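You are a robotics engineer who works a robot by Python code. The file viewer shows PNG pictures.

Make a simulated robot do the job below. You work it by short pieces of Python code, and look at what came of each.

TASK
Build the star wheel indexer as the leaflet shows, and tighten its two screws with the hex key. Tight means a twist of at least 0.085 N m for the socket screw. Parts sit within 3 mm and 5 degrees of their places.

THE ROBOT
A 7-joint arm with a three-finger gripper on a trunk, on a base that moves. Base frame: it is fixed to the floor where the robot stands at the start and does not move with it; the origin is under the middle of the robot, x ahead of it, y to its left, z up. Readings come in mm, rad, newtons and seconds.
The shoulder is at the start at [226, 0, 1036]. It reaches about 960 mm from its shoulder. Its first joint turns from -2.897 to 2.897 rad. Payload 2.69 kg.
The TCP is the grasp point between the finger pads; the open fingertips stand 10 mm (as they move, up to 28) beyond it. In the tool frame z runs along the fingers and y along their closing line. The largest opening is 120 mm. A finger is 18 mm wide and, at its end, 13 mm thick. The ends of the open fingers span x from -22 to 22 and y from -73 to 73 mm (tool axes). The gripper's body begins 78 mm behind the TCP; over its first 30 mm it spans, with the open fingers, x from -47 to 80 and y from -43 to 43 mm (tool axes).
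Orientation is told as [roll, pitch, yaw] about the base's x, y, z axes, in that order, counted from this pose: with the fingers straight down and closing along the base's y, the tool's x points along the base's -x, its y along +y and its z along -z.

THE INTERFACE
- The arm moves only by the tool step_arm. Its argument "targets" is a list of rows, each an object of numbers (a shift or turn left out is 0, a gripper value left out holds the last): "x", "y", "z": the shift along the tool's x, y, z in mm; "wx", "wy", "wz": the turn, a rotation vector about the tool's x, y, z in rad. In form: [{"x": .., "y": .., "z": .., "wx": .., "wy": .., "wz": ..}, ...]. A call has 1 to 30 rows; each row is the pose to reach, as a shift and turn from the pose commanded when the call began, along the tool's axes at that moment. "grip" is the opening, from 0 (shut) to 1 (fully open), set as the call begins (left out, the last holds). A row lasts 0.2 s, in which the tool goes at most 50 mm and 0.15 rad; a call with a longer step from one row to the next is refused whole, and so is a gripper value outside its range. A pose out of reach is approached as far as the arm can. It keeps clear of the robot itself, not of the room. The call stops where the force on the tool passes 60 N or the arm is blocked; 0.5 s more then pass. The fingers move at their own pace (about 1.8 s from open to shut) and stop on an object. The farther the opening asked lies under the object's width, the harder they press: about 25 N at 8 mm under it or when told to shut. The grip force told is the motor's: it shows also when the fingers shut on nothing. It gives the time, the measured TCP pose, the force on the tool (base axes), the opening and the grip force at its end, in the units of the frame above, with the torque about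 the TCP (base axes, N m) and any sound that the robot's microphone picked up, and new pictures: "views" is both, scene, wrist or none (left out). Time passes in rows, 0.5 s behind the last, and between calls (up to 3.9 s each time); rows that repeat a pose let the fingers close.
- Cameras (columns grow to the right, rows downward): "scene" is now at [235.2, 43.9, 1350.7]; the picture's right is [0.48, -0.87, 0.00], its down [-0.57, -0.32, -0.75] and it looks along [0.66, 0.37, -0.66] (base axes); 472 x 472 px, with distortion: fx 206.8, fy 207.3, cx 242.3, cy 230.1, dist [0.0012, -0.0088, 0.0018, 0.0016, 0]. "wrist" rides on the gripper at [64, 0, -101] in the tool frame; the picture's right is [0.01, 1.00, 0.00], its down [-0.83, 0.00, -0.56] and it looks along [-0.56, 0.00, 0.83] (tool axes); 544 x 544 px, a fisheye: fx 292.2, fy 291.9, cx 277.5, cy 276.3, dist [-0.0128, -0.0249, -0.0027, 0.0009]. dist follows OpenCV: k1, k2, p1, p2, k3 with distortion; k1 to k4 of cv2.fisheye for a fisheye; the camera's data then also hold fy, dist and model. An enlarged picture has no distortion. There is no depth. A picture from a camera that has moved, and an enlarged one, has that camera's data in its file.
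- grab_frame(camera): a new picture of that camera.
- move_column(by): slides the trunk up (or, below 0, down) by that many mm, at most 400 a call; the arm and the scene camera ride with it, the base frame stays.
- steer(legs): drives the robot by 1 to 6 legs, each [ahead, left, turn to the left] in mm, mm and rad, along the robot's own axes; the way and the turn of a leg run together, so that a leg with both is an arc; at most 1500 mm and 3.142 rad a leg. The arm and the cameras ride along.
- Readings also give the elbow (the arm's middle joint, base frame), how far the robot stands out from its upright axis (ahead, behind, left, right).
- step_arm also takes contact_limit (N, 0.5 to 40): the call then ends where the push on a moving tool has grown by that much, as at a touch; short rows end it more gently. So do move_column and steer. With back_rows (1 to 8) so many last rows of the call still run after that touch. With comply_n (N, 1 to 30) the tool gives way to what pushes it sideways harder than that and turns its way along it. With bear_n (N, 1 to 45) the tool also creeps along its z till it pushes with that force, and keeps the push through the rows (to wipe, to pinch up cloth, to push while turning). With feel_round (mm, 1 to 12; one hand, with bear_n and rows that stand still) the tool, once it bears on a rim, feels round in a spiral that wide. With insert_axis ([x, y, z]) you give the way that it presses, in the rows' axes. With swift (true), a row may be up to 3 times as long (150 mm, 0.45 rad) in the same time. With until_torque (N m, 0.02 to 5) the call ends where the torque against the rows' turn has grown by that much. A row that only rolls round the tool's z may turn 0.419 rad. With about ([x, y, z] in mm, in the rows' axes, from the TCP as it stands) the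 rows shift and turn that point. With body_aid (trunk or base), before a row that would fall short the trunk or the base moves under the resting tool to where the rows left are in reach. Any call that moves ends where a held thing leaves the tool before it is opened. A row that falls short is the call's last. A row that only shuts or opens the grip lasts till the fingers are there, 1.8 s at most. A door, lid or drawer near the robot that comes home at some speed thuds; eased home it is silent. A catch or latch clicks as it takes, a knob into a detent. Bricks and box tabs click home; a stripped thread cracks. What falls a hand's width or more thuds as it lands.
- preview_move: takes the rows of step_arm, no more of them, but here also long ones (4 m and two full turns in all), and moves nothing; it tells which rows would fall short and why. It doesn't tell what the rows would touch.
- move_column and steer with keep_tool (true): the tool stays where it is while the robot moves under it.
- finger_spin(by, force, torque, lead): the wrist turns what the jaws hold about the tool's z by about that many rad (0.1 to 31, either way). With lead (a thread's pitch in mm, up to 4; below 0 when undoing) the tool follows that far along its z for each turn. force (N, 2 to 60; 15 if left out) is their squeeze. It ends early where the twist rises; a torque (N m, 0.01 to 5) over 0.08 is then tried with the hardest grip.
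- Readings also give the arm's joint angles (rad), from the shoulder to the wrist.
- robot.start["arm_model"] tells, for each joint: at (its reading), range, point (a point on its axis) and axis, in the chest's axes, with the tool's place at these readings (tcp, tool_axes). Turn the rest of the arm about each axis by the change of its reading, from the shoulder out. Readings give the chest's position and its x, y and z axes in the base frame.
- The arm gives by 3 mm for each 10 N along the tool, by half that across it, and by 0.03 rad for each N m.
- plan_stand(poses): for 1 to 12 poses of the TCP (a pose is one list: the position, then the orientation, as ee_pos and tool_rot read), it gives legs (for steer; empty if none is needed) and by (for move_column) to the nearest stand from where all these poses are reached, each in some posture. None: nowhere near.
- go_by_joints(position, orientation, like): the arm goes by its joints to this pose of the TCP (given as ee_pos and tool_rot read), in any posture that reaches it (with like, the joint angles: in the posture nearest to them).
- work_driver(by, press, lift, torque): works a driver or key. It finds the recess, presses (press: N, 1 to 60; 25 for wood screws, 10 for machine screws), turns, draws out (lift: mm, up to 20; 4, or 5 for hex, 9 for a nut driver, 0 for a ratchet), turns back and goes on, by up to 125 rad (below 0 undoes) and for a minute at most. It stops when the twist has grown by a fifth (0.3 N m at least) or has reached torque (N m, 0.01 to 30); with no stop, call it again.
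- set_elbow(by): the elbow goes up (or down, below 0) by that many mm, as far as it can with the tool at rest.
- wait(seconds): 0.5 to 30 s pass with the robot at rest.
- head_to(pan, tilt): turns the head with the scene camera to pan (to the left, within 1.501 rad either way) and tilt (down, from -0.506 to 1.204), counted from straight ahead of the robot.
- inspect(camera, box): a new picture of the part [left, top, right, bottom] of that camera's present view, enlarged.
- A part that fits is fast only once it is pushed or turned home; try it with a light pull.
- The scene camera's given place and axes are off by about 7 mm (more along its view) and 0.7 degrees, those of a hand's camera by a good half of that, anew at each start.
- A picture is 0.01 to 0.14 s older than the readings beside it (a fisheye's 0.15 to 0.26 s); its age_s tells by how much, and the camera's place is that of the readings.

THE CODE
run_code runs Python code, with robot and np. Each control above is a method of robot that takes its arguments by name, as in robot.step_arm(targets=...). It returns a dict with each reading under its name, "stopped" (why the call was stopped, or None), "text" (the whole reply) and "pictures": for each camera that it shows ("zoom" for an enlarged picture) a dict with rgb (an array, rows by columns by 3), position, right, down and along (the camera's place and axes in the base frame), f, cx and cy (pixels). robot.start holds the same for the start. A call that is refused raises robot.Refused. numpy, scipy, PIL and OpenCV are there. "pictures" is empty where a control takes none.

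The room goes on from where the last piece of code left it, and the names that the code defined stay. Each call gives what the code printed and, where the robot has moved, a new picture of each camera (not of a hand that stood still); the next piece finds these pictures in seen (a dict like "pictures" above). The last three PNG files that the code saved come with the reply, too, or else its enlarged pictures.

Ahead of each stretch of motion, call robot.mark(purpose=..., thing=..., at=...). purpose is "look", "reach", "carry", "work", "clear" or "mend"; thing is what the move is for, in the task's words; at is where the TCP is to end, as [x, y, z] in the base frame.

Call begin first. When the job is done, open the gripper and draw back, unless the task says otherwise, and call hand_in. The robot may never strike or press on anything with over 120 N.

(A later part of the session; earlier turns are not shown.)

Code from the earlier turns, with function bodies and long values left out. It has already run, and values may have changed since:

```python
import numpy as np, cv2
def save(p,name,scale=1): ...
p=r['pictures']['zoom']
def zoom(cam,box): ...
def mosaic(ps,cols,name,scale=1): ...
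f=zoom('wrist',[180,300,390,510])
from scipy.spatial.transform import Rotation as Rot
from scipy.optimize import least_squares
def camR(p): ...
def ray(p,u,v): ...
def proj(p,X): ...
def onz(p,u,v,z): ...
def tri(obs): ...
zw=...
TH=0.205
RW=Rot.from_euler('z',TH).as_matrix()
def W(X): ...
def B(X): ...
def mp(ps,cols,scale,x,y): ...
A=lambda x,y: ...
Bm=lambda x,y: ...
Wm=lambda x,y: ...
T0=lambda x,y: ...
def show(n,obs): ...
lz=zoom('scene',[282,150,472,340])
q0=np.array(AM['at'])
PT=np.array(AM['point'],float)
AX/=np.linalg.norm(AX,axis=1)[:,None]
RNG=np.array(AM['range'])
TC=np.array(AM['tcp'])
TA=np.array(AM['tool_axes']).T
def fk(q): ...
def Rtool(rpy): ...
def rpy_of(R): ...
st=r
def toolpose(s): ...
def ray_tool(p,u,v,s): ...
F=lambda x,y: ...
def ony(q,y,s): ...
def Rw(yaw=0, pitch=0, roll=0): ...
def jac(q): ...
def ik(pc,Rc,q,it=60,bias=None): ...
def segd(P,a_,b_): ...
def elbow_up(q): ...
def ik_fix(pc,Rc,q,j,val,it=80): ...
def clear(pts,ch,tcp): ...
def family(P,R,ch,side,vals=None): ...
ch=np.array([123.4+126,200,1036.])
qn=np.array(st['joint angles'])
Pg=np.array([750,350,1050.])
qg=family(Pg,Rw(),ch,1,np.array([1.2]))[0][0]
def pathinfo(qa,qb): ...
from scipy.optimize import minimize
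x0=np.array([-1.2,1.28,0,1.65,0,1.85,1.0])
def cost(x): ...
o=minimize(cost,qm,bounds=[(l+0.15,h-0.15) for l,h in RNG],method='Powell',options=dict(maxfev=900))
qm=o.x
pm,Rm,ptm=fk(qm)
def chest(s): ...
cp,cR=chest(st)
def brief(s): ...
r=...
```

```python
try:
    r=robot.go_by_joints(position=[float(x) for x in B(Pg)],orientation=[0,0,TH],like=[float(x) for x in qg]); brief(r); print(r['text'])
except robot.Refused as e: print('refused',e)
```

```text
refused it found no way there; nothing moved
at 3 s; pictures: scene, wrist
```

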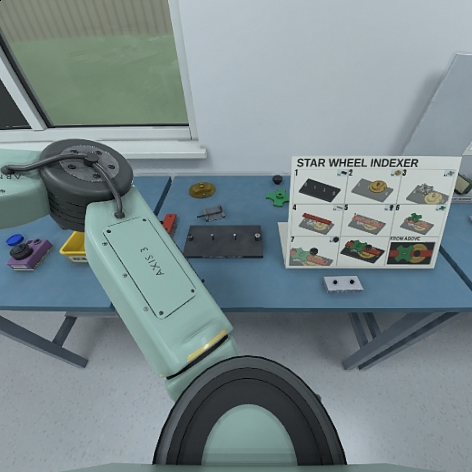

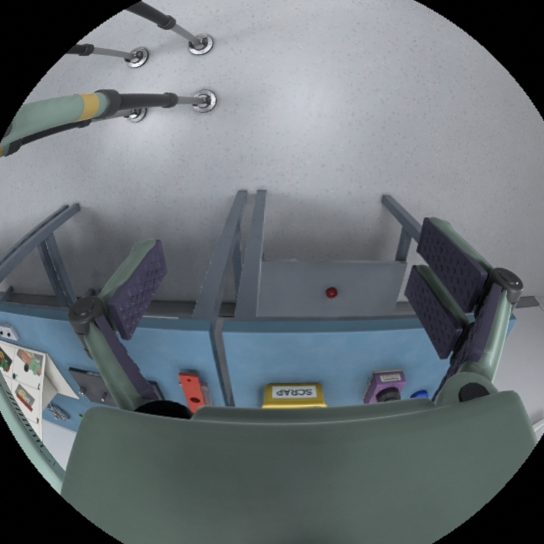

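```python
def plan_via(Pg,yaw,q3,x0,devmax=130,q1max=1.05):
    qg=family(np.array(Pg,float),Rw(yaw),ch,1,np.array([1.2,q3]))[-1][0]
    def cost(x):
        a_=pathinfo(qn,x); b_=pathinfo(x,qg); e=fk(x)[2][3]
        return a_[3]+b_[3]+8*max(0,max(a_[0],b_[0])-devmax)+5*max(0,max(a_[1],b_[1])-20)+5*max(0,170-min(a_[2],b_[2]))+5*max(0,380-min(a_[4],b_[4]))+40*(np.sum((x-qn)**2)+np.sum((x-qg)**2))
    bd=[(l+0.15,h-0.15) for l,h in RNG]; bd[0]=(-q1max,q1max); bd[5]=(-1.5,1.5)
    o=minimize(cost,x0,bounds=bd,method='Nelder-Mead',options=dict(maxfev=900,initial_simplex=np.vstack([x0,x0+0.2*np.eye(7)])))
    qm=o.x
    print('qg',qg,'qm',qm,np.array(pathinfo(qn,qm)),np.array(pathinfo(qm,qg)))
    for qa,qb in ((qn,qm),(qm,qg)):
        for s in np.linspace(0,1,5):
            p_,R_,pts_=fk(qa+s*(qb-qa)); print((p_+ch).round(),(pts_[3]+ch).round(),R_[:,2])
    return qm,qg
qm,qg=plan_via((900,370,1030),0.26,1.45,np.array([-0.85,1.4,0,0.5,0,0.3,1.0]))
```

```text
qg [-0.99  1.96  1.45  1.28  1.23  1.79  2.53] qm [-1.05  1.36  0.13  1.11 -0.17  1.5   1.26] [210.7    0.   169.89 659.02 362.53] [210.93   0.   169.89 747.6  394.16]
[ 335.  631. 1067.] [ 599.  408. 1195.] [-0. -0. -1.]
[ 251.  611. 1190.] [ 592.  443. 1151.] [-0.56 -0.04 -0.83]
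[ 269.  573. 1329.] [ 578.  472. 1103.] [-0.9  -0.23 -0.36]
[ 394.  553. 1423.] [ 558.  495. 1050.] [-0.86 -0.45  0.22]
[ 586.  573. 1412.] [532. 509. 993.] [-0.45 -0.57  0.69]
[ 586.  573. 1412.] [532. 509. 993.] [-0.45 -0.57  0.69]
[ 729.  381. 1393.] [ 548.  502. 1044.] [-0.16 -0.93  0.34]
[ 834.  266. 1272.] [ 558.  491. 1092.] [ 0.03 -0.97 -0.25]
[ 891.  269. 1125.] [ 562.  475. 1135.] [ 0.08 -0.61 -0.79]
[ 900.  370. 1030.] [ 561.  458. 1176.] [-0. -0. -1.]
at 3 s; pictures: none, as the robot has not moved
```

```python
def fkN(Q):
    Q=np.atleast_2d(Q); N=len(Q); R=np.tile(np.eye(3),(N,1,1)); t=np.zeros((N,3)); pts=[]
    for i in range(7):
        pts.append(R@PT[i]+t)
        Ri=Rot.from_rotvec(AX[i][None]*(Q[:,i]-q0[i])[:,None]).as_matrix()
        t=np.einsum('nij,nj->ni',R,PT[i]-Ri@PT[i])+t; R=R@Ri
    return R@TC+t,R@TA,np.stack(pts,1)
SS=np.linspace(0,1,13)
def pinfo(qa,qb):
    p_,R_,pts=fkN(qa+SS[:,None]*(qb-qa))
    dev=np.linalg.norm(p_-(p_[0]+SS[:,None]*(p_[-1]-p_[0])),axis=1).max()
    sink=min(p_[0,2],p_[-1,2])-p_[:,2].min()
    X=np.vstack([pts[:,3],p_])+ch
    tc=np.hypot(np.maximum(594-X[:,0],0),np.maximum(X[:,2]-835,0)).min()
    L=np.linalg.norm(np.diff(p_,axis=0),axis=1).sum()
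    hd=np.linalg.norm(p_-[60,0,300],axis=1).min()
    return np.array([dev,sink,tc,L,hd])
def cost(x):
    Q=[qn,x[:7],x[7:],qg]; c_=0
    for qa,qb in zip(Q[:-1],Q[1:]):
        a_=pinfo(qa,qb); c_+=a_[3]+0.3*max(0,a_[0]-120)**2+0.3*max(0,a_[1]-15)**2+0.3*max(0,170-a_[2])**2+0.3*max(0,420-a_[4])**2+60*np.sum((qa-qb)**2)
    return c_
bd=[(l+0.15,h-0.15) for l,h in RNG]; bd[0]=(-1.1,1.1); bd[5]=(-1.4,1.4)
x0=np.r_[[-0.7,1.6,-0.5,0.7,-0.6,0.6,0.5],[-0.9,1.6,0.5,0.6,0.6,0.6,1.5]]
o=minimize(cost,x0,bounds=bd*2,method='L-BFGS-B',options=dict(maxiter=200))
Qs=[qn,o.x[:7],o.x[7:],qg]
for qa,qb in zip(Qs[:-1],Qs[1:]):
    print(qb,pinfo(qa,qb))
    for s in np.linspace(0,1,4):
        p_,R_,pts_=fk(qa+s*(qb-qa)); print('  ',(p_+ch).round(),(pts_[3]+ch).round(),R_[:,2])
```

```text
[-0.43  1.39 -0.42  1.31 -0.24  1.4   0.44] [119.16   0.   169.02 467.13 419.98]
   [ 335.  631. 1067.] [ 599.  408. 1195.] [-0. -0. -1.]
   [ 311.  629. 1165.] [ 632.  402. 1135.] [-0.61 -0.02 -0.79]
   [ 383.  614. 1295.] [ 657.  387. 1071.] [-0.97  0.   -0.23]
   [ 564.  564. 1388.] [ 671.  363. 1004.] [-0.9   0.    0.43]
[-1.1   1.38  0.49  1.19  0.5   1.4   1.49] [116.77   0.   169.02 402.85 419.68]
   [ 564.  564. 1388.] [ 671.  363. 1004.] [-0.9   0.    0.43]
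   [ 612.  468. 1448.] [ 633.  422. 1005.] [-0.66 -0.45  0.61]
   [ 715.  410. 1426.] [ 585.  473. 1004.] [-0.22 -0.79  0.57]
   [ 823.  425. 1324.] [527. 513. 999.] [ 0.26 -0.9   0.34]
[-0.99  1.96  1.45  1.28  1.23  1.79  2.53] [120.46   0.   176.97 407.26 561.07]
   [ 823.  425. 1324.] [527. 513. 999.] [ 0.26 -0.9   0.34]
   [ 892.  308. 1218.] [ 547.  502. 1061.] [ 0.26 -0.92 -0.29]
   [ 914.  295. 1098.] [ 558.  483. 1121.] [ 0.17 -0.57 -0.8 ]
   [ 900.  370. 1030.] [ 561.  458. 1176.] [-0. -0. -1.]
at 3 s; pictures: none, as the robot has not moved
```

```python
def row_to(t0,R0_,t,R):
    d=(t-t0)@R0_; w=Rot.from_matrix(R0_.T@R).as_rotvec()
    return dict(x=float(d[0]),y=float(d[1]),z=float(d[2]),wx=float(w[0]),wy=float(w[1]),wz=float(w[2]))
t0,Rt0=toolpose(st)
for q in Qs[1:]+[np.array([-1.58,1.07,0.08,1.29,-0.19,1.86,0.98])]:
    p_,R_,_=fk(q)
    print(robot.preview_move(targets=[row_to(t0,Rt0,cp+cR@p_,cR@R_)])['text']); print('--')
```

```text
every row is in reach
--
would fall short: row 1 (row 1: joint 2, 6 at its end (1 is at the shoulder); short by 484.0 mm and 1.745 rad; another posture of the arm reaches the last pose; with body_aid the robot looks for a place from which the rows are in reach)
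--
every row is in reach
--
would fall short: row 1 (row 1: joint 2, 6 at its end (1 is at the shoulder); short by 127.0 mm and 1.553 rad; another posture of the arm reaches the last pose; with body_aid the robot looks for a place from which the rows are in reach)
--
at 3 s; pictures: scene, wrist
```

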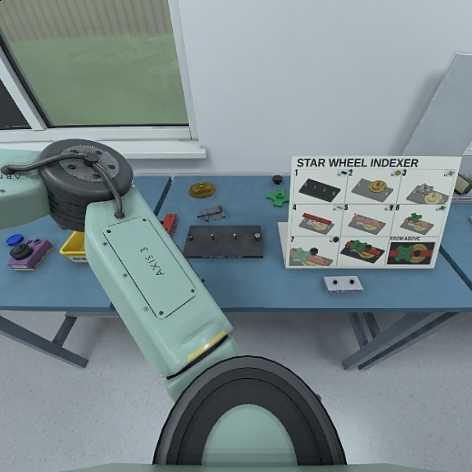

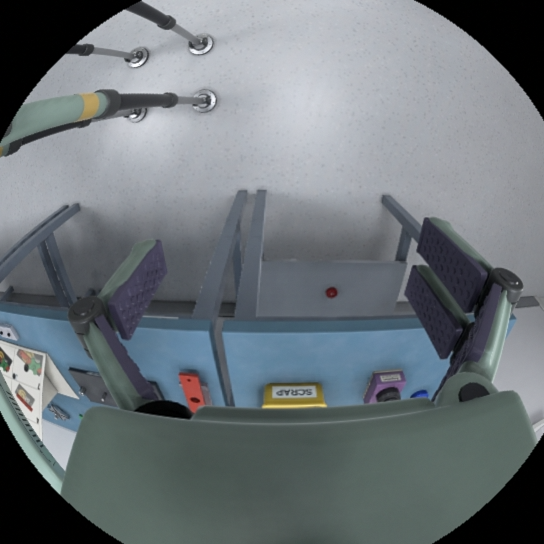

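```python
def goq(q,s):
    cp,cR=chest(s); p_,R_,_=fk(q)
    return robot.go_by_joints(position=[float(x) for x in cp+cR@p_],orientation=[float(x) for x in rpy_of(cR@R_)],like=[float(x) for x in q])
robot.mark(purpose='reach',thing='drive wheel',at=[float(x) for x in B([900,370,1030])])
try:
    for q in Qs[1:]:
        r=goq(q,st); brief(r)
        if r['stopped'] or np.abs(np.array(r['joint angles'])-q).max()>0.5: break
    print(r['text'])
except robot.Refused as e: print('refused',e)
```

```text
t 6.5 stop None | tcpW [ 565.02  564.4  1388.  ] rpyW(deg) [-119.35   28.71 -105.31] | w 119.8 gf 0.0 | F_W [0.61 0.49 0.2 ] T_W [-0.02 -0.04  0.02] | elbW [ 679.  232. 1181.] q [ 0.01  1.97 -1.39  1.31  0.83  1.62 -0.25] chestz 1035.5
time_s: 6.5
ee_pos: [438.3, 667.6, 1388.0]
tool_rot: [-2.083, 0.501, -1.633]
force: [0.5, 0.6, 0.2]
ft_torque: [-0.01, -0.04, 0.02]
width: 119.8
gripper_force: 0.0
joint angles: [0.01, 1.97, -1.393, 1.309, 0.831, 1.62, -0.246]
elbow: [617.3, 365.7, 1181.0]
trunk travel left (down, up): [-613.0, 0.0]
robot x, y, heading: [79.7, 221.2, 0.206]
stands out: [705.0, 306.0, 444.0, 306.0]
chest position: [203.8, 246.9, 1035.5]
chest axes: [[0.9791, 0.2034, 0.0001], [-0.2034, 0.9791, 0.0001], [-0.0001, -0.0001, 1.0]]
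head pan, tilt: [0.002, 0.799]
at 6 s; pictures: scene, wrist
```

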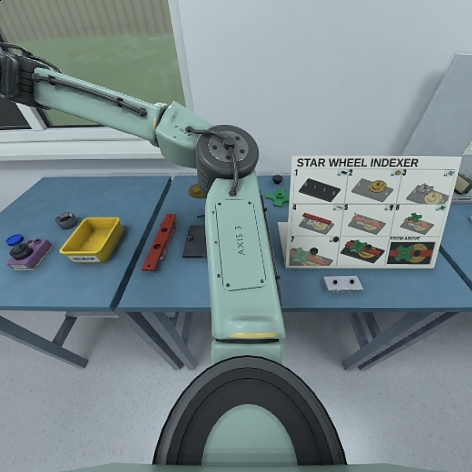

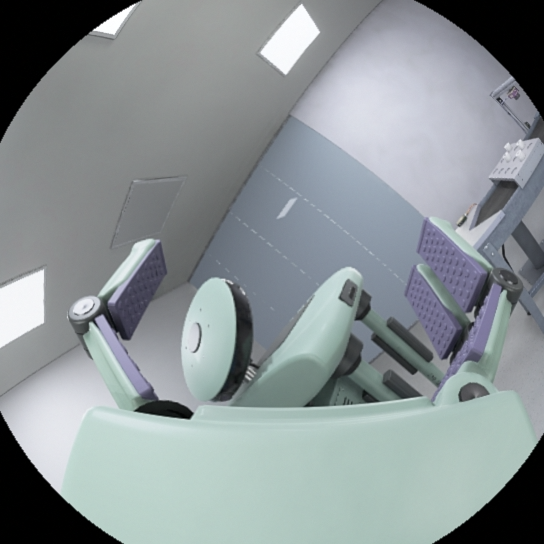

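```python
st=r; qn=np.array(st['joint angles'])
zC=[zoom('scene',[125,205,195,275]),zoom('scene',[50,195,140,285])]
zbody=zoom('wrist',[170,220,480,530])
mosaic(zC+[zbody],2,'c.png',1.2)
best=[]
rng=np.random.default_rng(0)
for k in range(20000):
    q=np.array([rng.uniform(-1.5,0.2),rng.uniform(1.85,2.05),rng.uniform(1.1,1.5),rng.uniform(0.2,2.3),rng.uniform(-2.5,2.5),rng.uniform(-1.8,1.8),0.8])
    a_=pinfo(qn,q)
    if a_[0]<260 and a_[4]>330: best.append((a_[0],q,a_))
best.sort(key=lambda t:t[0]); print(len(best))
for d_,q,a_ in best[:25]:
    p_,R_,_=fk(q); print(q,a_.round(),(p_+ch).round(),R_[:,2])
```

```text
312
[ 0.12  1.85  1.14  0.66 -1.12  1.73  0.8 ] [154.   0. 315. 735. 344.] [ 793.  -25. 1491.] [-0.6   0.23  0.76]
[ 0.04  1.96  1.16  0.46 -1.49  1.73  0.8 ] [157.   0. 347. 665. 366.] [ 848.  124. 1544.] [-0.49  0.41  0.77]
[ 0.01  2.02  1.2   0.5  -1.5   1.76  0.8 ] [157.   0. 347. 659. 354.] [ 812.  118. 1565.] [-0.56  0.39  0.73]
[ 0.09  2.04  1.22  0.58 -1.58  1.65  0.8 ] [158.   0. 347. 706. 353.] [ 805.   58. 1591.] [-0.43  0.43  0.79]
[ 0.08  1.97  1.18  0.3  -1.54  1.68  0.8 ] [159.   0. 347. 670. 384.] [ 882.  147. 1538.] [-0.43  0.41  0.8 ]
[ 0.19  1.89  1.23  0.65 -1.59  1.69  0.8 ] [160.   0. 326. 752. 353.] [ 841.  -13. 1514.] [-0.28  0.48  0.83]
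[-0.1   2.03  1.12  0.4  -1.15  1.73  0.8 ] [163.   0. 347. 645. 361.] [ 802.  143. 1572.] [-0.69  0.05  0.72]
[ 0.15  1.94  1.27  0.21 -1.73  1.64  0.8 ] [168.   0. 341. 703. 394.] [ 927.  151. 1510.] [-0.29  0.5   0.82]
[ 0.09  1.99  1.23  0.44 -2.09  1.67  0.8 ] [169.   0. 347. 696. 382.] [ 931.  173. 1523.] [-0.09  0.76  0.65]
[-0.09  2.03  1.15  0.22 -2.14  1.73  0.8 ] [169.   0. 347. 602. 397.] [ 900.  379. 1494.] [-0.35  0.82  0.46]
[ 0.18  1.94  1.12  0.96 -1.82  1.63  0.8 ] [173.   0. 345. 754. 335.] [ 791.  -25. 1564.] [-0.02  0.61  0.8 ]
[ 0.09  2.02  1.32  0.35 -1.63  1.53  0.8 ] [175.   0. 347. 734. 381.] [ 885.   99. 1582.] [-0.33  0.32  0.89]
[-0.12  1.92  1.12  0.43 -1.11  1.65  0.8 ] [178.   0. 339. 685. 369.] [ 862.  139. 1532.] [-0.58 -0.01  0.82]
[ 0.13  1.98  1.2   0.8  -1.56  1.47  0.8 ] [179.   0. 347. 790. 346.] [ 792.  -41. 1591.] [-0.28  0.33  0.9 ]
[-0.03  1.86  1.14  0.6  -0.74  1.75  0.8 ] [179.   0. 317. 760. 343.] [ 801.  -20. 1457.] [-0.76 -0.2   0.62]
[ 0.15  1.91  1.43  0.71 -1.62  1.77  0.8 ] [179.   0. 325. 790. 330.] [ 826.  -42. 1486.] [-0.37  0.36  0.85]
[ 0.01  1.94  1.3   0.31 -1.3   1.7   0.8 ] [179.   0. 339. 719. 372.] [ 875.   95. 1518.] [-0.54  0.06  0.84]
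[ 0.01  2.02  1.42  0.39 -1.64  1.74  0.8 ] [179.   0. 347. 702. 358.] [ 849.  122. 1553.] [-0.53  0.27  0.8 ]
[ 0.13  2.01  1.29  0.63 -2.37  1.76  0.8 ] [180.   0. 347. 742. 369.] [ 932.  110. 1504.] [0.15 0.83 0.53]
[ 0.04  1.88  1.24  0.57 -0.8   1.78  0.8 ] [180.   0. 320. 787. 339.] [ 789.  -56. 1446.] [-0.77 -0.17  0.61]
[-0.14  1.88  1.13  0.67 -1.3   1.67  0.8 ] [181.   0. 325. 688. 349.] [ 847.  123. 1523.] [-0.55  0.2   0.81]
[-0.31  1.95  1.11  0.49 -1.28  1.78  0.8 ] [181.   0. 347. 608. 354.] [ 823.  257. 1534.] [-0.69  0.08  0.72]
[-0.    2.01  1.33  0.66 -1.38  1.64  0.8 ] [184.   0. 347. 760. 333.] [ 796.   11. 1560.] [-0.57  0.13  0.81]
[-0.1   2.    1.22  0.48 -2.11  1.67  0.8 ] [184.   0. 347. 668. 379.] [ 925.  276. 1526.] [-0.2   0.74  0.64]
[-0.02  1.89  1.12  0.29 -1.69  1.46  0.8 ] [185.   0. 328. 710. 405.] [ 983.  240. 1503.] [-0.14  0.5   0.85]
at 6 s; pictures: c.png
```

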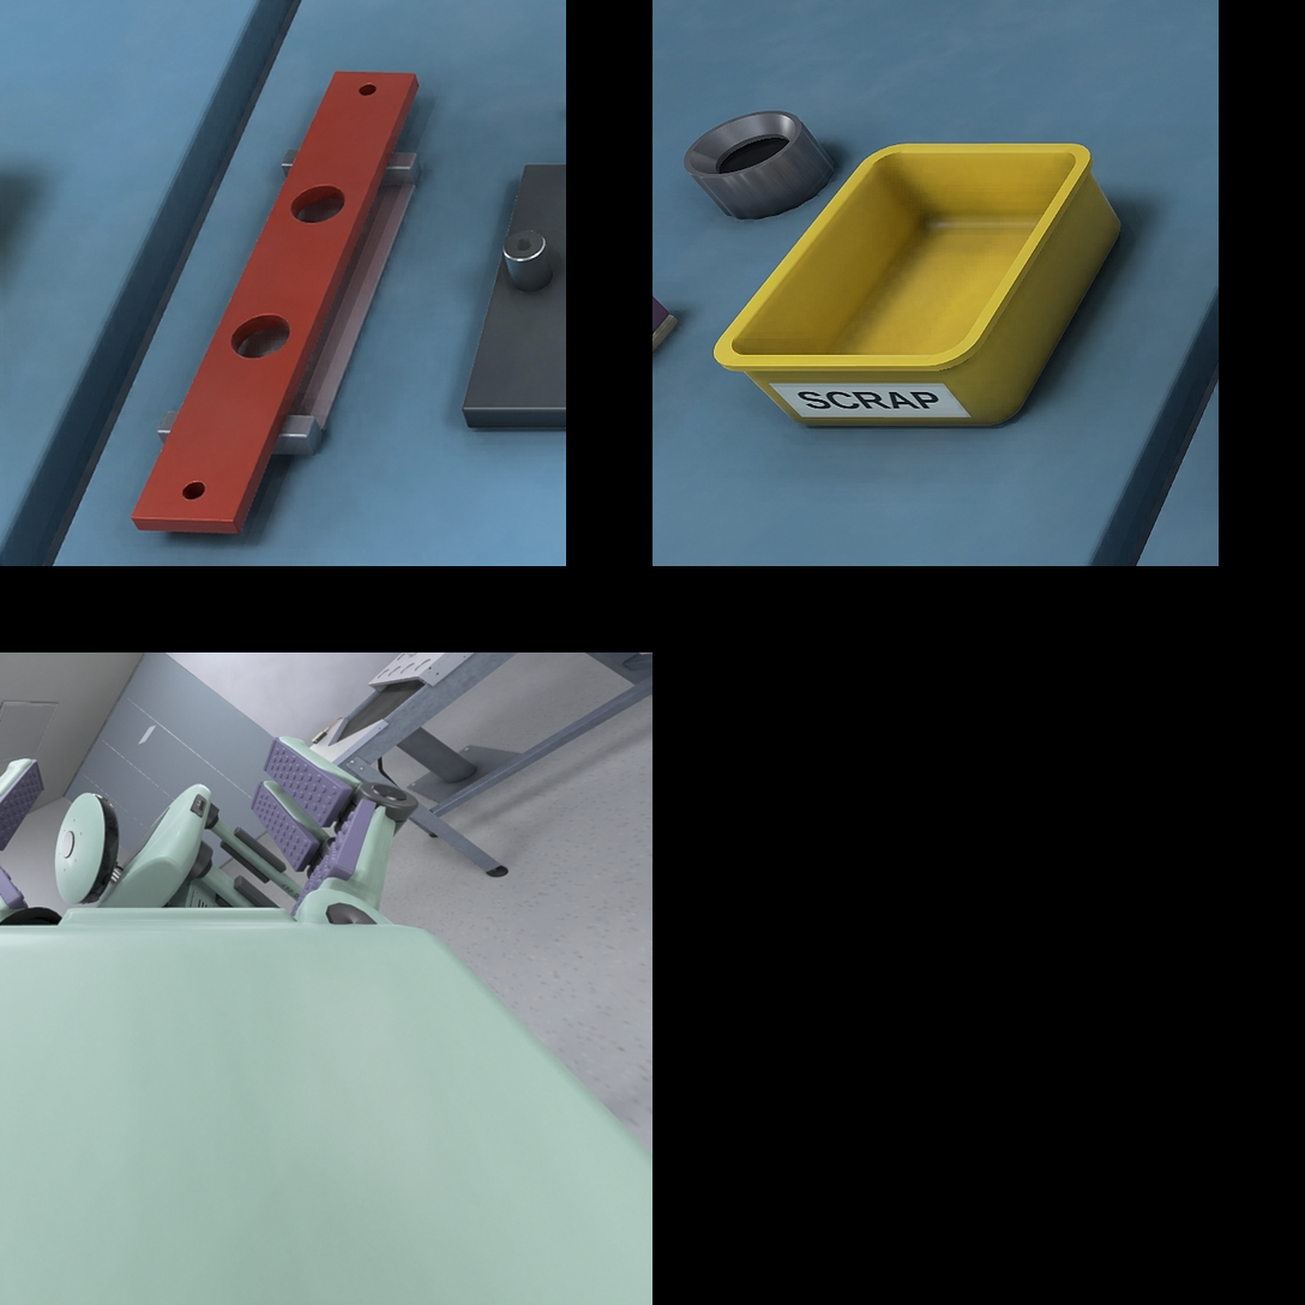

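```python
pv,Rv,_=fk(Qs[1])
print('minnorm',ik(pv,Rv,q0,it=200)[0])
q=Qs[1].copy()
for q3 in np.arange(-0.4,-2.3,-0.2):
    q,ok,pts=ik_fix(pv,Rv,q,2,q3); print(q,ok,(pts[3]+ch).round())
q=Qs[1].copy()
for q3 in np.arange(-0.2,2.0,0.2):
    q,ok,pts=ik_fix(pv,Rv,q,2,q3); print(q,ok,(pts[3]+ch).round())
print(help(robot.go_by_joints))
```

```text
minnorm [-0.16  1.6  -0.88  1.31  0.26  1.4   0.1 ]
[-0.44  1.39 -0.4   1.31 -0.26  1.4   0.46] True [ 669.  367. 1002.]
[-0.32  1.45 -0.6   1.31 -0.05  1.38  0.32] True [ 686.  332. 1023.]
[-0.21  1.55 -0.8   1.31  0.17  1.39  0.17] True [ 697.  299. 1053.]
[-0.11  1.67 -1.    1.31  0.4   1.44  0.01] True [ 700.  268. 1091.]
[-0.03  1.82 -1.2   1.31  0.62  1.52 -0.13] True [ 694.  245. 1136.]
[ 0.01  1.98 -1.4   1.31  0.84  1.63 -0.25] True [ 678.  231. 1183.]
[ 0.02  2.13 -1.6   1.31  1.03  1.75 -0.34] True [ 655.  228. 1227.]
[ 0.    2.27 -1.8   1.31  1.21  1.88 -0.41] False [ 629.  234. 1263.]
[-0.05  2.39 -2.    1.31  1.35  2.   -0.45] False [ 603.  246. 1289.]
[-0.14  2.48 -2.2   1.31  1.48  2.1  -0.46] False [ 580.  260. 1308.]
[-0.57  1.35 -0.2   1.31 -0.45  1.45  0.58] True [647. 400. 990.]
[-0.71  1.34  0.    1.31 -0.63  1.52  0.69] True [622. 432. 986.]
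[-0.84  1.35  0.2   1.31 -0.8   1.6   0.79] True [594. 462. 990.]
[-0.97  1.39  0.4   1.31 -0.96  1.7   0.88] True [ 565.  489. 1002.]
[-1.09  1.45  0.6   1.31 -1.13  1.82  0.95] True [ 533.  511. 1023.]
[-1.21  1.55  0.8   1.31 -1.31  1.96  1.  ] True [ 502.  528. 1053.]
[-1.3   1.67  1.    1.31 -1.5   2.12  1.03] False [ 473.  536. 1091.]
[-1.38  1.82  1.2   1.31 -1.72  2.28  1.02] False [ 448.  533. 1136.]
[-1.42  1.98  1.4   1.31 -1.98  2.44  0.96] False [ 432.  520. 1183.]
[-1.44  2.13  1.6   1.31 -2.3   2.57  0.82] False [ 425.  498. 1227.]
[-1.41  2.27  1.8   1.31 -2.68  2.66  0.59] False [ 427.  471. 1263.]
Help on function call in module __main__:

call(**given)

None
at 6 s; pictures: none, as the robot has not moved
```

```python
done=False
for P,yaw,q3 in [((900,370,1030),0.26,1.45),((930,300,1100),0.5,1.45),((950,250,1080),0.8,1.45)]:
    fam=family(np.array(P,float),Rw(yaw),ch,1,np.array([1.2,q3]))
    if not fam: print('nofam'); continue
    q=fam[-1][0]; print(q,pinfo(qn,q))
    try:
        r=goq(q,st); brief(r); done=True; break
    except robot.Refused as e: print('refused',e)
```

```text
[-0.99  1.96  1.45  1.28  1.23  1.79  2.53] [ 486.05    0.    195.   1303.95  308.54]
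t 11.6 stop None | tcpW [ 899.95  369.44 1030.3 ] rpyW(deg) [ 0.11 -0.11 14.67] | w 119.8 gf 0.0 | F_W [-0.06 -0.29  0.3 ] T_W [0.04 0.02 0.  ] | elbW [ 562.  460. 1169.] q [-0.99  1.94  1.42  1.28  1.25  1.8   2.52] chestz 1036.5
at 12 s; pictures: scene, wrist
```

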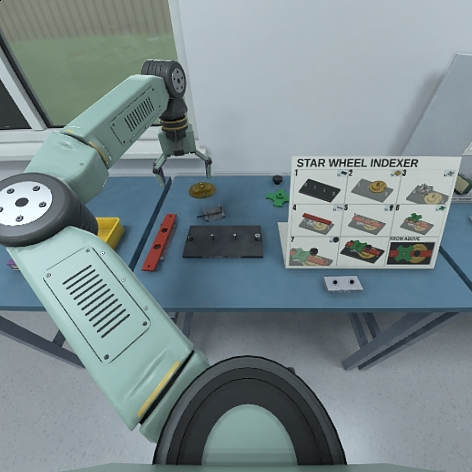

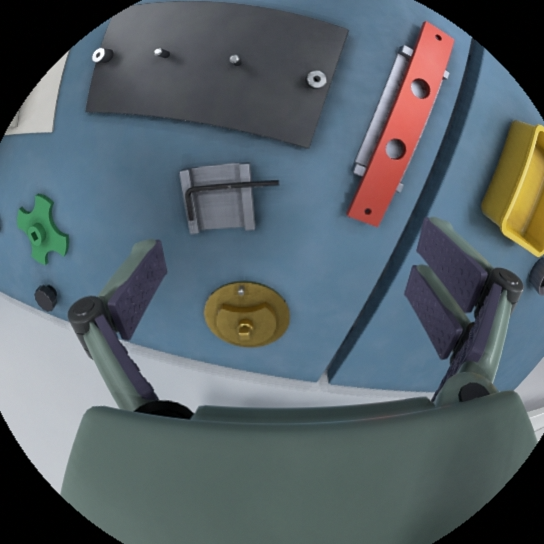

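```python
st=r
V={}   # views: name -> dict(full=pic, zooms={}, state)
def snap(name,s,boxes,cam='wrist'):
    v=V.setdefault(name,dict(z={},s=s))
    if 'full' not in v: v['full']=robot.grab_frame(camera=cam)['pictures'][cam]
    for k,bx in boxes.items(): v['z'][k]=zoom(cam,bx)
    return v
def cbox(u,v_,h,n=544):
    u=min(max(u,h),n-h); v_=min(max(v_,h),n-h); return [u-h,v_-h,u+h,v_+h]
v=snap('w1',st,dict(drive=cbox(246,314,50),key=cbox(228,197,58),pR=cbox(130,62,55),pL=cbox(285,85,68),brN=cbox(425,65,50),brF=cbox(385,175,56),dial=cbox(50,250,50)))
for k,z in v['z'].items(): print(k,z['f'],z['cx'],z['cy'],z['along'],z['position'])
mosaic([v['z'][k] for k in ('drive','key','pR','pL')],2,'a.png',1.15)
mosaic([v['z'][k] for k in ('brN','brF','dial')],2,'b.png',1.15)
```

```text
drive 1499.4 445.0 64.9 [ 0.5   0.25 -0.83] [ 749.   515.6 1131.5]
key 1161.9 499.5 628.6 [ 0.5   0.25 -0.83] [ 749.   515.6 1131.5]
pR 306.8 657.6 657.6 [ 0.5   0.25 -0.83] [ 749.   515.6 1131.5]
pL 595.1 246.6 812.2 [ 0.5   0.25 -0.83] [ 749.   515.6 1131.5]
brN 310.9 -122.9 666.5 [ 0.5   0.25 -0.83] [ 749.   515.6 1131.5]
brF 990.7 -178.4 697.9 [ 0.5   0.25 -0.83] [ 749.   515.6 1131.5]
dial 604.2 970.0 365.9 [ 0.5   0.25 -0.83] [ 749.   515.6 1131.5]
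at 12 s; pictures: a.png, b.png
```

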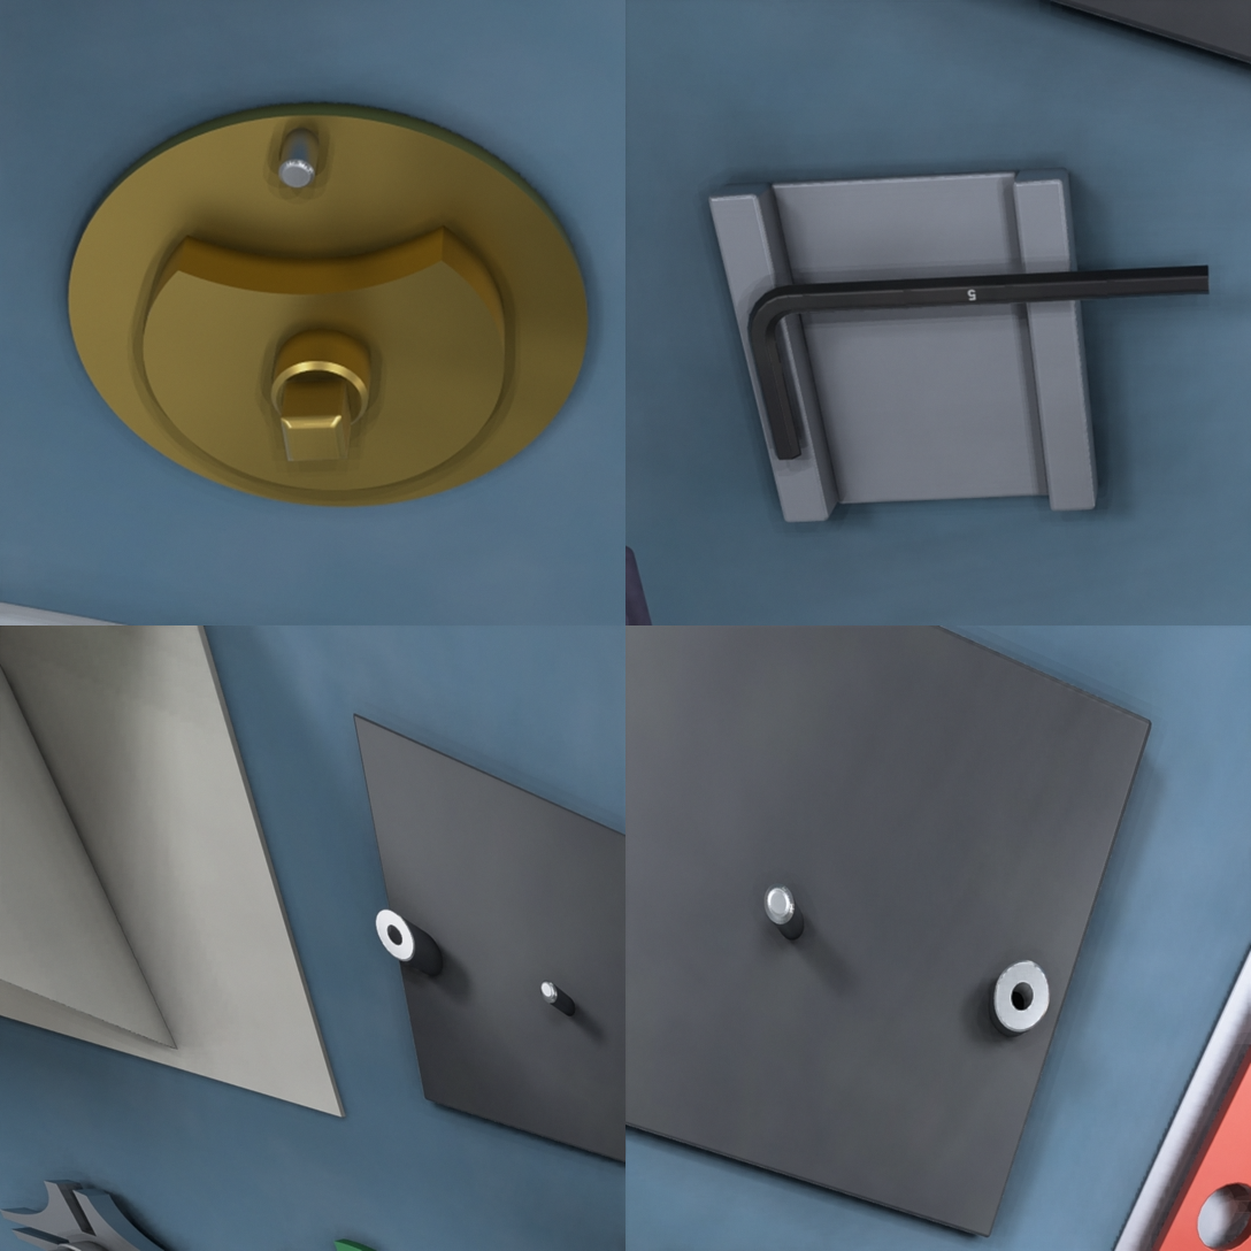

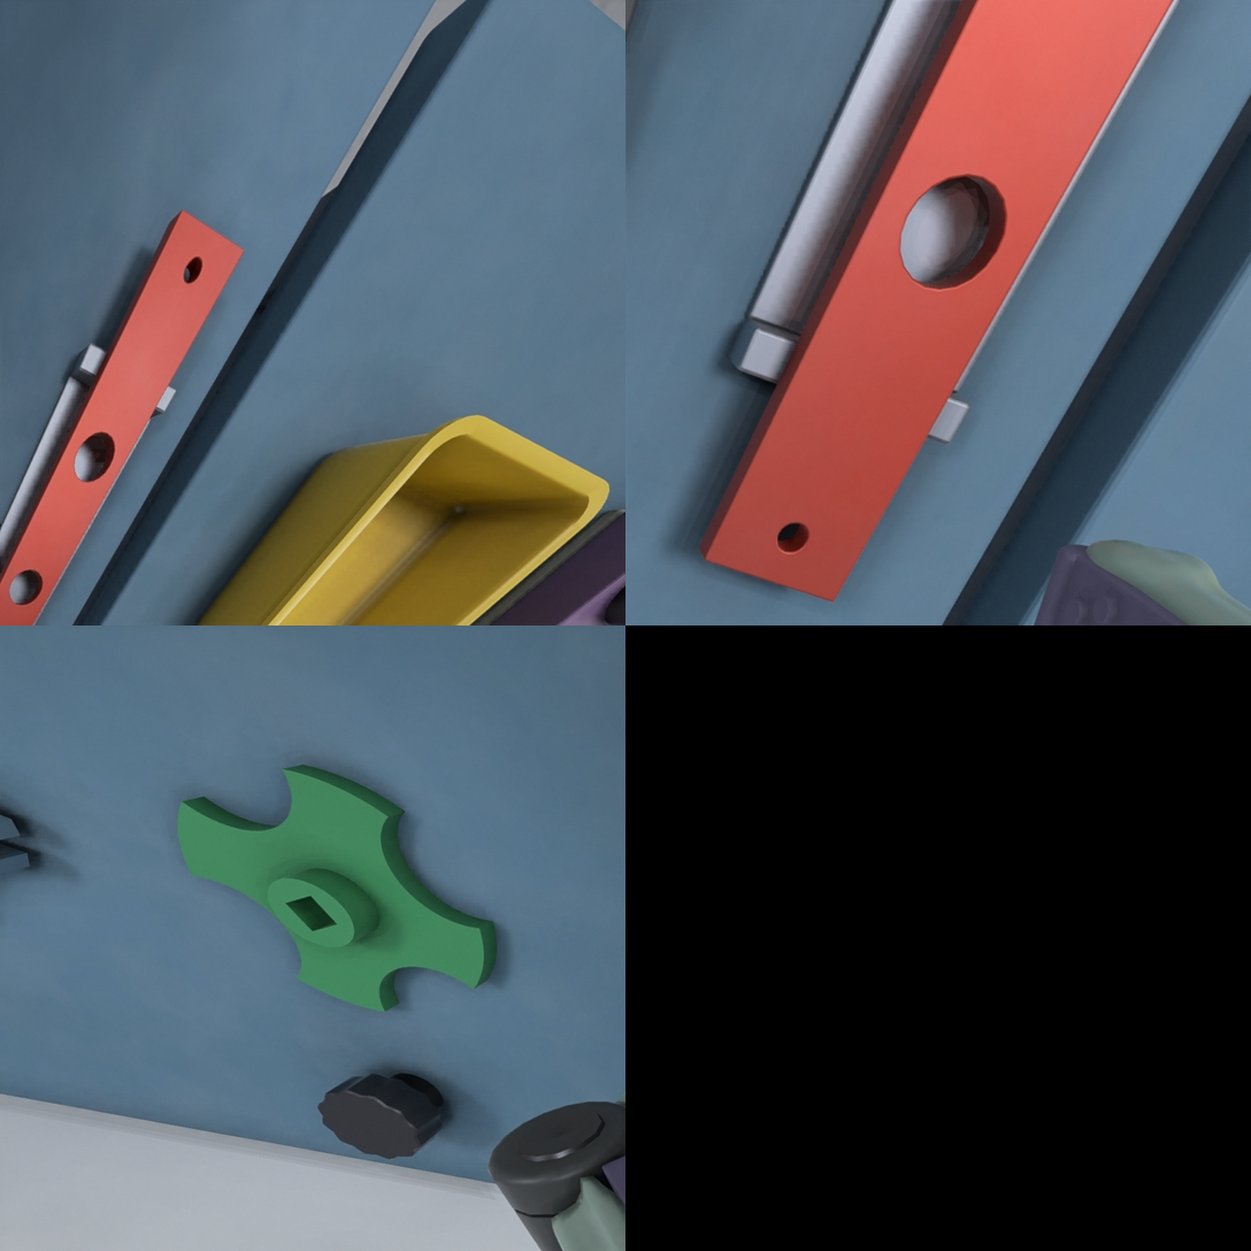

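```python
snap('w1',st,dict(star=[0,170,90,260],leaf=[0,40,110,150],pR2=[85,35,175,125],pR3=[90,40,150,100]))
z1=V['w1']['z']
mosaic([z1[k] for k in ('star','leaf','pR2','pR3')],2,'a.png',1.15)
M1=lambda x,y: mp([z1[k] for k in ('drive','key','pR','pL')],2,1.15,x,y)
M2=lambda x,y: mp([z1[k] for k in ('brN','brF','dial','dial')],2,1.15,x,y)
C1=lambda x,y: (zC[0],(x+.5)/1.2-.5,(y+.5)/1.2-.5)
show('soR',[M1(395,935),Bm(1155,274)])
show('soL',[M1(1021,997),Bm(694,275)])
show('pinR',[M1(548,992),Bm(1001,270)])
show('pinL',[M1(779,903),Bm(847,270)])
show('plFR',[M1(355,715),Bm(1193,415)])
show('plBR',[M1(426,1099),Bm(1176,208)])
show('plBL',[M1(989,1235),Bm(695,208)])
show('drivetop',[M1(314,443),Bm(243,116)])
show('crank',[M1(296,173),Bm(274,229)])
show('keytip',[M1(1208,279),Bm(207,442)])
show('keyshort',[M1(789,457),Bm(425,340)])
show('brN',[M2(193,270),C1(193,490)])
show('brF',[M2(793,537),C1(367,89)])
show('br2',[M2(953,231),C1(317,204)])
show('br1',[M2(94,457),C1(260,336)])
show('dial',[M2(311,913),Bm(307,912)])
show('knob',[M2(371,1124),Bm(283,742)])
show('leafbackL',[M1(342,1115),Bm(283,1197)])
```

```text
soR [803.55 156.58 867.96] [4.32, 4.32]
soL [806.4  372.04 867.35] [6.55, 6.55]
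pinR [804.75 227.97 869.77] [4.78, 4.78]
pinL [805.3  300.08 869.98] [5.85, 5.85]
plFR [737.32 143.18 848.79] [5.13, 5.13]
plBR [870.82 140.43 845.06] [3.22, 3.22]
plBL [873.1  387.19 845.06] [6.26, 6.26]
drivetop [1135.78  382.63  847.15] [2.41, 2.41]
crank [1073.96  363.6   828.7 ] [3.18, 3.18]
keytip [916.35 369.44 844.57] [5.82, 5.82]
keyshort [982.66 288.93 839.33] [3.52, 3.52]
brN [701.08 471.93 858.15] [7.73, 7.73]
brF [915.56 463.89 853.53] [7.09, 7.09]
br2 [842.57 466.11 855.97] [7.24, 7.24]
br1 [771.4  468.7  857.41] [7.43, 7.43]
dial [1041.62   51.22  853.34] [0.62, 0.62]
knob [1157.53   47.01  859.07] [0.89, 0.89]
leafbackL [895.76  77.53 836.34] [3.33, 3.33]
at 12 s; pictures: a.png
```

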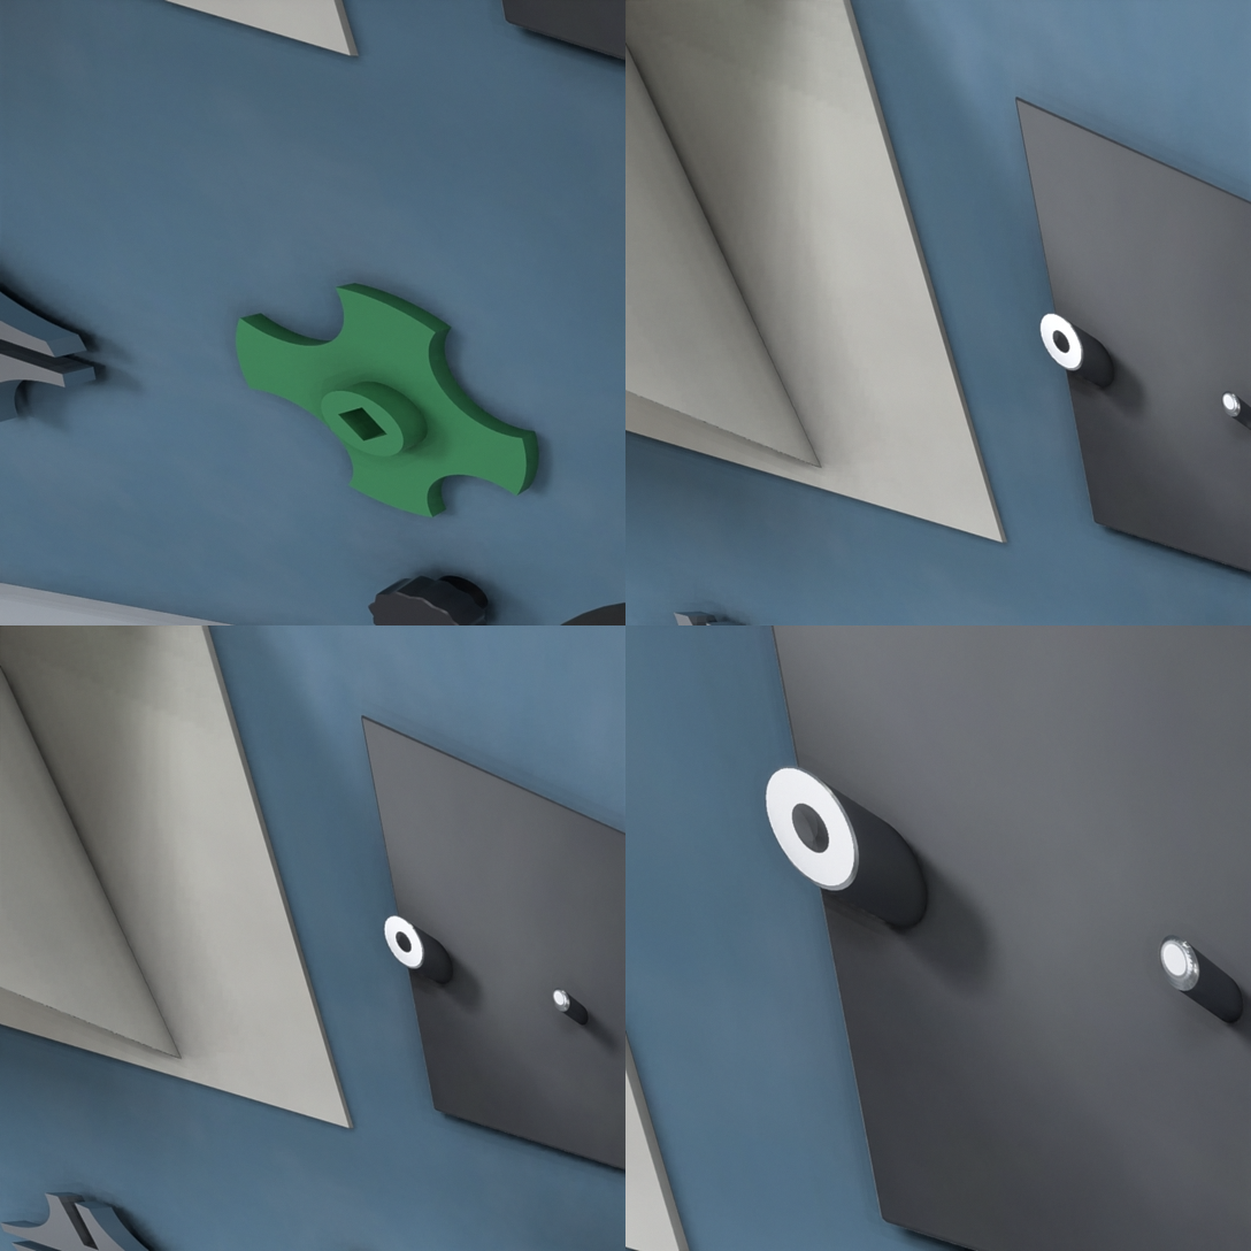

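```python
OBS=[]  # (feature, view id, cam, pic, u, v, sigma_px)
def add(view,cam,feat,q,sig=1.0): OBS.append((feat,view,cam,q[0],q[1],q[2],sig))
CORR={'wrist':np.zeros(6),'scene':np.zeros(6)}
def fixp(p,cam,c=None,extra=None):
    c=CORR[cam] if c is None else c
    R=camR(p); o=np.array(p['position'],float)+R@c[:3]; R=R@Rot.from_rotvec(c[3:]).as_matrix()
    if extra is not None:
        o=o+extra[:3]; R=Rot.from_rotvec(extra[3:]).as_matrix()@R
    q=dict(p); q.update(position=o,right=R[:,0],down=R[:,1],along=R[:,2]); return q
for n,qw,qs in [('soR',M1(395,935),Bm(1155,274)),('soL',M1(1021,997),Bm(694,275)),('pinR',M1(548,992),Bm(1001,270)),('pinL',M1(779,903),Bm(847,270)),('plFR',M1(355,715),Bm(1193,415)),('plBR',M1(426,1099),Bm(1176,208)),('plBL',M1(989,1235),Bm(695,208)),('drivetop',M1(314,443),Bm(243,116)),('crank',M1(296,173),Bm(274,229)),('keytip',M1(1208,279),Bm(207,442)),('keyshort',M1(789,457),Bm(425,340)),('brN',M2(193,270),C1(193,490)),('brF',M2(793,537),C1(367,89)),('br2',M2(953,231),C1(317,204)),('br1',M2(94,457),C1(260,336)),('dial',M2(311,913),Bm(307,912)),('knob',M2(371,1124),Bm(283,742)),('leafbackL',M1(342,1115),Bm(283,1197))]:
    add('w1','wrist',n,qw,1.5); add('s2','scene',n,qs,1.5)
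for n,q in [('soR',A(1150,333)),('pinR',A(965,260)),('pinL',A(794,195)),('plFR',A(1147,513)),('plBR',A(1193,265)),('plBL',A(655,72)),('drivetop',A(253,147)),('crank',A(250,240)),('keytip',A(148,392)),('dial',A(267,904)),('knob',A(280,755)),('screw1',A(969,966)),('screw2',A(1172,1057)),('leafbackL',A(171,1133))]: add('s1','scene',n,q,1.5)
for n,q in [('screw1',Bm(853,906)),('screw2',Bm(1024,901)),('leafTL',(lz,25,20)),('leafTR',(lz,445.5,18.5))]: add('s2','scene',n,q,1.5)
for n,q in [('screw1',T0(199,851)),('screw2',T0(318,877)),('soL',T0(998,277)),('brN',T0(811,349)),('br1',T0(868,295)),('br2',T0(918,246)),('leafTL',(p,30,39)),('leafTR',(p,456,83))]: add('s0','scene',n,q,1.5)
add('w0','wrist','brN',(f,(1158-652.8)/1.2,193/1.2),1.5)
for n,q in [('soR',Wm(456,68)),('pinR',Wm(501,71)),('plFR',Wm(436,34)),('brN',Wm(381,873)),('br1',Wm(400,962)),('leafbackL',Wm(448,80))]: add('w0b','wrist',n,q,2.5)
FING=[(F(*q),60,'tip') for q in [(753,167),(727,250),(713,289),(692,357)]]+[(F(*q),-60,'tip') for q in [(534,787),(559,887)]]
st_f=dict(ee_pos=[200.2,685.9,1068.3],tool_rot=[0.002,0.0,0.204])
CAMT=np.array([64,0,-101.]); CAMR=np.array([[0.01,1,0],[-0.83,0,-0.56],[-0.56,0,0.83]]).T
def BA(views_sig=(0.5,0.001),verbose=True,extra_res=None):
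    feats=sorted({o[0] for o in OBS if sum(1 for k in OBS if k[0]==o[0])>1}); views=sorted({o[1] for o in OBS})
    ob=[o for o in OBS if o[0] in feats]
    X0=[tri([(fixp(o[3],o[2]),o[4],o[5]) for o in ob if o[0]==n])[0] for n in feats]
    x0=np.r_[CORR['wrist'],CORR['scene'],np.zeros(6*len(views)),np.ravel(X0)]
    pre=[]
    for o in ob:
        R=camR(o[3]); dc=R.T@ray(o[3],o[4],o[5])[1]; e1=np.cross([0,1,0],dc); e1/=np.linalg.norm(e1); e2=np.cross(dc,e1)
        pre.append((np.array(o[3]['position'],float),R,e1,e2,o[3]['f']/o[6]/(1 if 'dist' in o[3] else dc[2])))
    P0=np.array([k[0] for k in pre]); RR=np.array([k[1] for k in pre]); E1=np.array([k[2] for k in pre]); E2=np.array([k[3] for k in pre]); Wt=np.array([k[4] for k in pre])
    ci=np.array([0 if o[2]=='wrist' else 1 for o in ob]); vi=np.array([views.index(o[1]) for o in ob]); fi=np.array([feats.index(o[0]) for o in ob])
    def res(x):
        C=x[:12].reshape(2,6); E=x[12:12+6*len(views)].reshape(-1,6); X=x[12+6*len(views):].reshape(-1,3)
        o_=P0+np.einsum('nij,nj->ni',RR,C[ci,:3])+E[vi,:3]
        R_=Rot.from_rotvec(E[:,3:]).as_matrix()[vi]@RR@Rot.from_rotvec(C[:,3:]).as_matrix()[ci]
        d_=np.einsum('nji,nj->ni',R_,X[fi]-o_); d_/=np.linalg.norm(d_,axis=1)[:,None]
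        out=[(d_*E1).sum(1)*Wt,(d_*E2).sum(1)*Wt,C[0,:3]/3.5,C[0,3:]/0.006,C[1,:3]/6,C[1,3:]/0.01,(E[:,:3]/views_sig[0]).ravel(),(E[:,3:]/views_sig[1]).ravel()]
        if extra_res: out.append(extra_res(C,dict(zip(feats,X))))
        return np.concatenate(out)
    s=least_squares(res,x0,loss='soft_l1',f_scale=2,x_scale='jac')
    x=s.x; CORR['wrist']=x[:6].copy(); CORR['scene']=x[6:12].copy()
    global PTS,VEX
    VEX=dict(zip(views,x[12:12+6*len(views)].reshape(-1,6)))
    PTS={n:W(X) for n,X in zip(feats,x[12+6*len(views):].reshape(-1,3))}
    cov=np.linalg.inv(s.jac.T@s.jac); sd=np.sqrt(np.diag(cov))
    if verbose:
        print('wrist',x[:3],np.degrees(x[3:6]),'sd',sd[:3],np.degrees(sd[3:6])); print('scene',x[6:9],np.degrees(x[9:12]))
        e=np.hypot(s.fun[:len(ob)],s.fun[len(ob):2*len(ob)])
        print('rms',np.sqrt((e**2).mean()),'worst',[(ob[i][0],ob[i][1],round(e[i],1)) for i in np.argsort(-e)[:6]])
        for k,n in enumerate(feats): print(n,PTS[n],sd[12+6*len(views)+3*k:][:3])
BA()
zp=fixp(z1['pR'],'wrist'); print('star approx',W(onz(zp,80/1.15,(1262-625.6)/1.15,850)))
print(tri([(zp,80/1.15,(1262-625.6)/1.15),(fixp(zw[0],'wrist'),378/1.2,124/1.2)]))
```

```text
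wrist [-5.13 -2.27 -0.5 ] [ 0.27  0.2  -0.5 ] sd [2.52 2.59 2.94] [0.18 0.19 0.15]
scene [-5.41  0.25 -0.95] [ 0.36 -0.14  0.25]
rms 0.4641143096777749 worst [('plFR', 'w0b', np.float64(1.8)), ('leafTR', 's2', np.float64(1.2)), ('leafTR', 's0', np.float64(1.2)), ('brN', 'w0', np.float64(1.2)), ('drivetop', 's1', np.float64(0.9)), ('plBL', 's1', np.float64(0.8))]
br1 [769.15 466.08 863.99] [2.1  2.4  3.43]
br2 [838.98 463.27 863.93] [2.13 2.42 3.55]
brF [909.37 460.41 863.9 ] [2.31 2.53 3.81]
brN [699.5  469.12 864.19] [2.03 2.27 3.32]
crank [1046.76  360.36  857.21] [3.57 2.51 4.54]
dial [1033.41   59.74  864.55] [3.45 2.74 3.99]
drivetop [1092.17  376.2   883.39] [4.85 2.69 5.11]
keyshort [969.39 290.84 858.45] [2.79 2.41 3.95]
keytip [908.51 367.72 859.09] [2.39 2.37 3.73]
knob [1144.31   57.06  871.36] [4.31 2.9  4.26]
leafTL [ 851.82   83.96 1107.99] [6.37 2.64 4.32]
leafTR [ 847.08 -332.17 1111.56] [6.86 4.   4.36]
leafbackL [892.77  84.11 846.89] [2.96 2.54 3.87]
pinL [803.54 300.66 879.83] [2.22 2.26 3.46]
pinR [803.57 230.66 879.39] [2.37 2.28 3.52]
plBL [867.96 384.85 857.43] [2.31 2.4  3.72]
plBR [867.89 146.07 856.21] [2.73 2.43 3.76]
plFR [738.75 146.86 856.79] [2.34 2.3  3.52]
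screw1 [649.08 -34.48 864.38] [2.59 2.34 3.77]
screw2 [650.58 -78.8  863.81] [2.67 2.39 3.82]
soL [804.08 370.61 876.48] [2.17 2.31 3.49]
soR [803.21 160.9  877.05] [2.45 2.32 3.54]
star approx [1050.59 -141.39  850.  ]
(array([1042.81,   98.77,  860.4 ]), [3.95, 3.95])
at 12 s; pictures: none, as the robot has not moved
```

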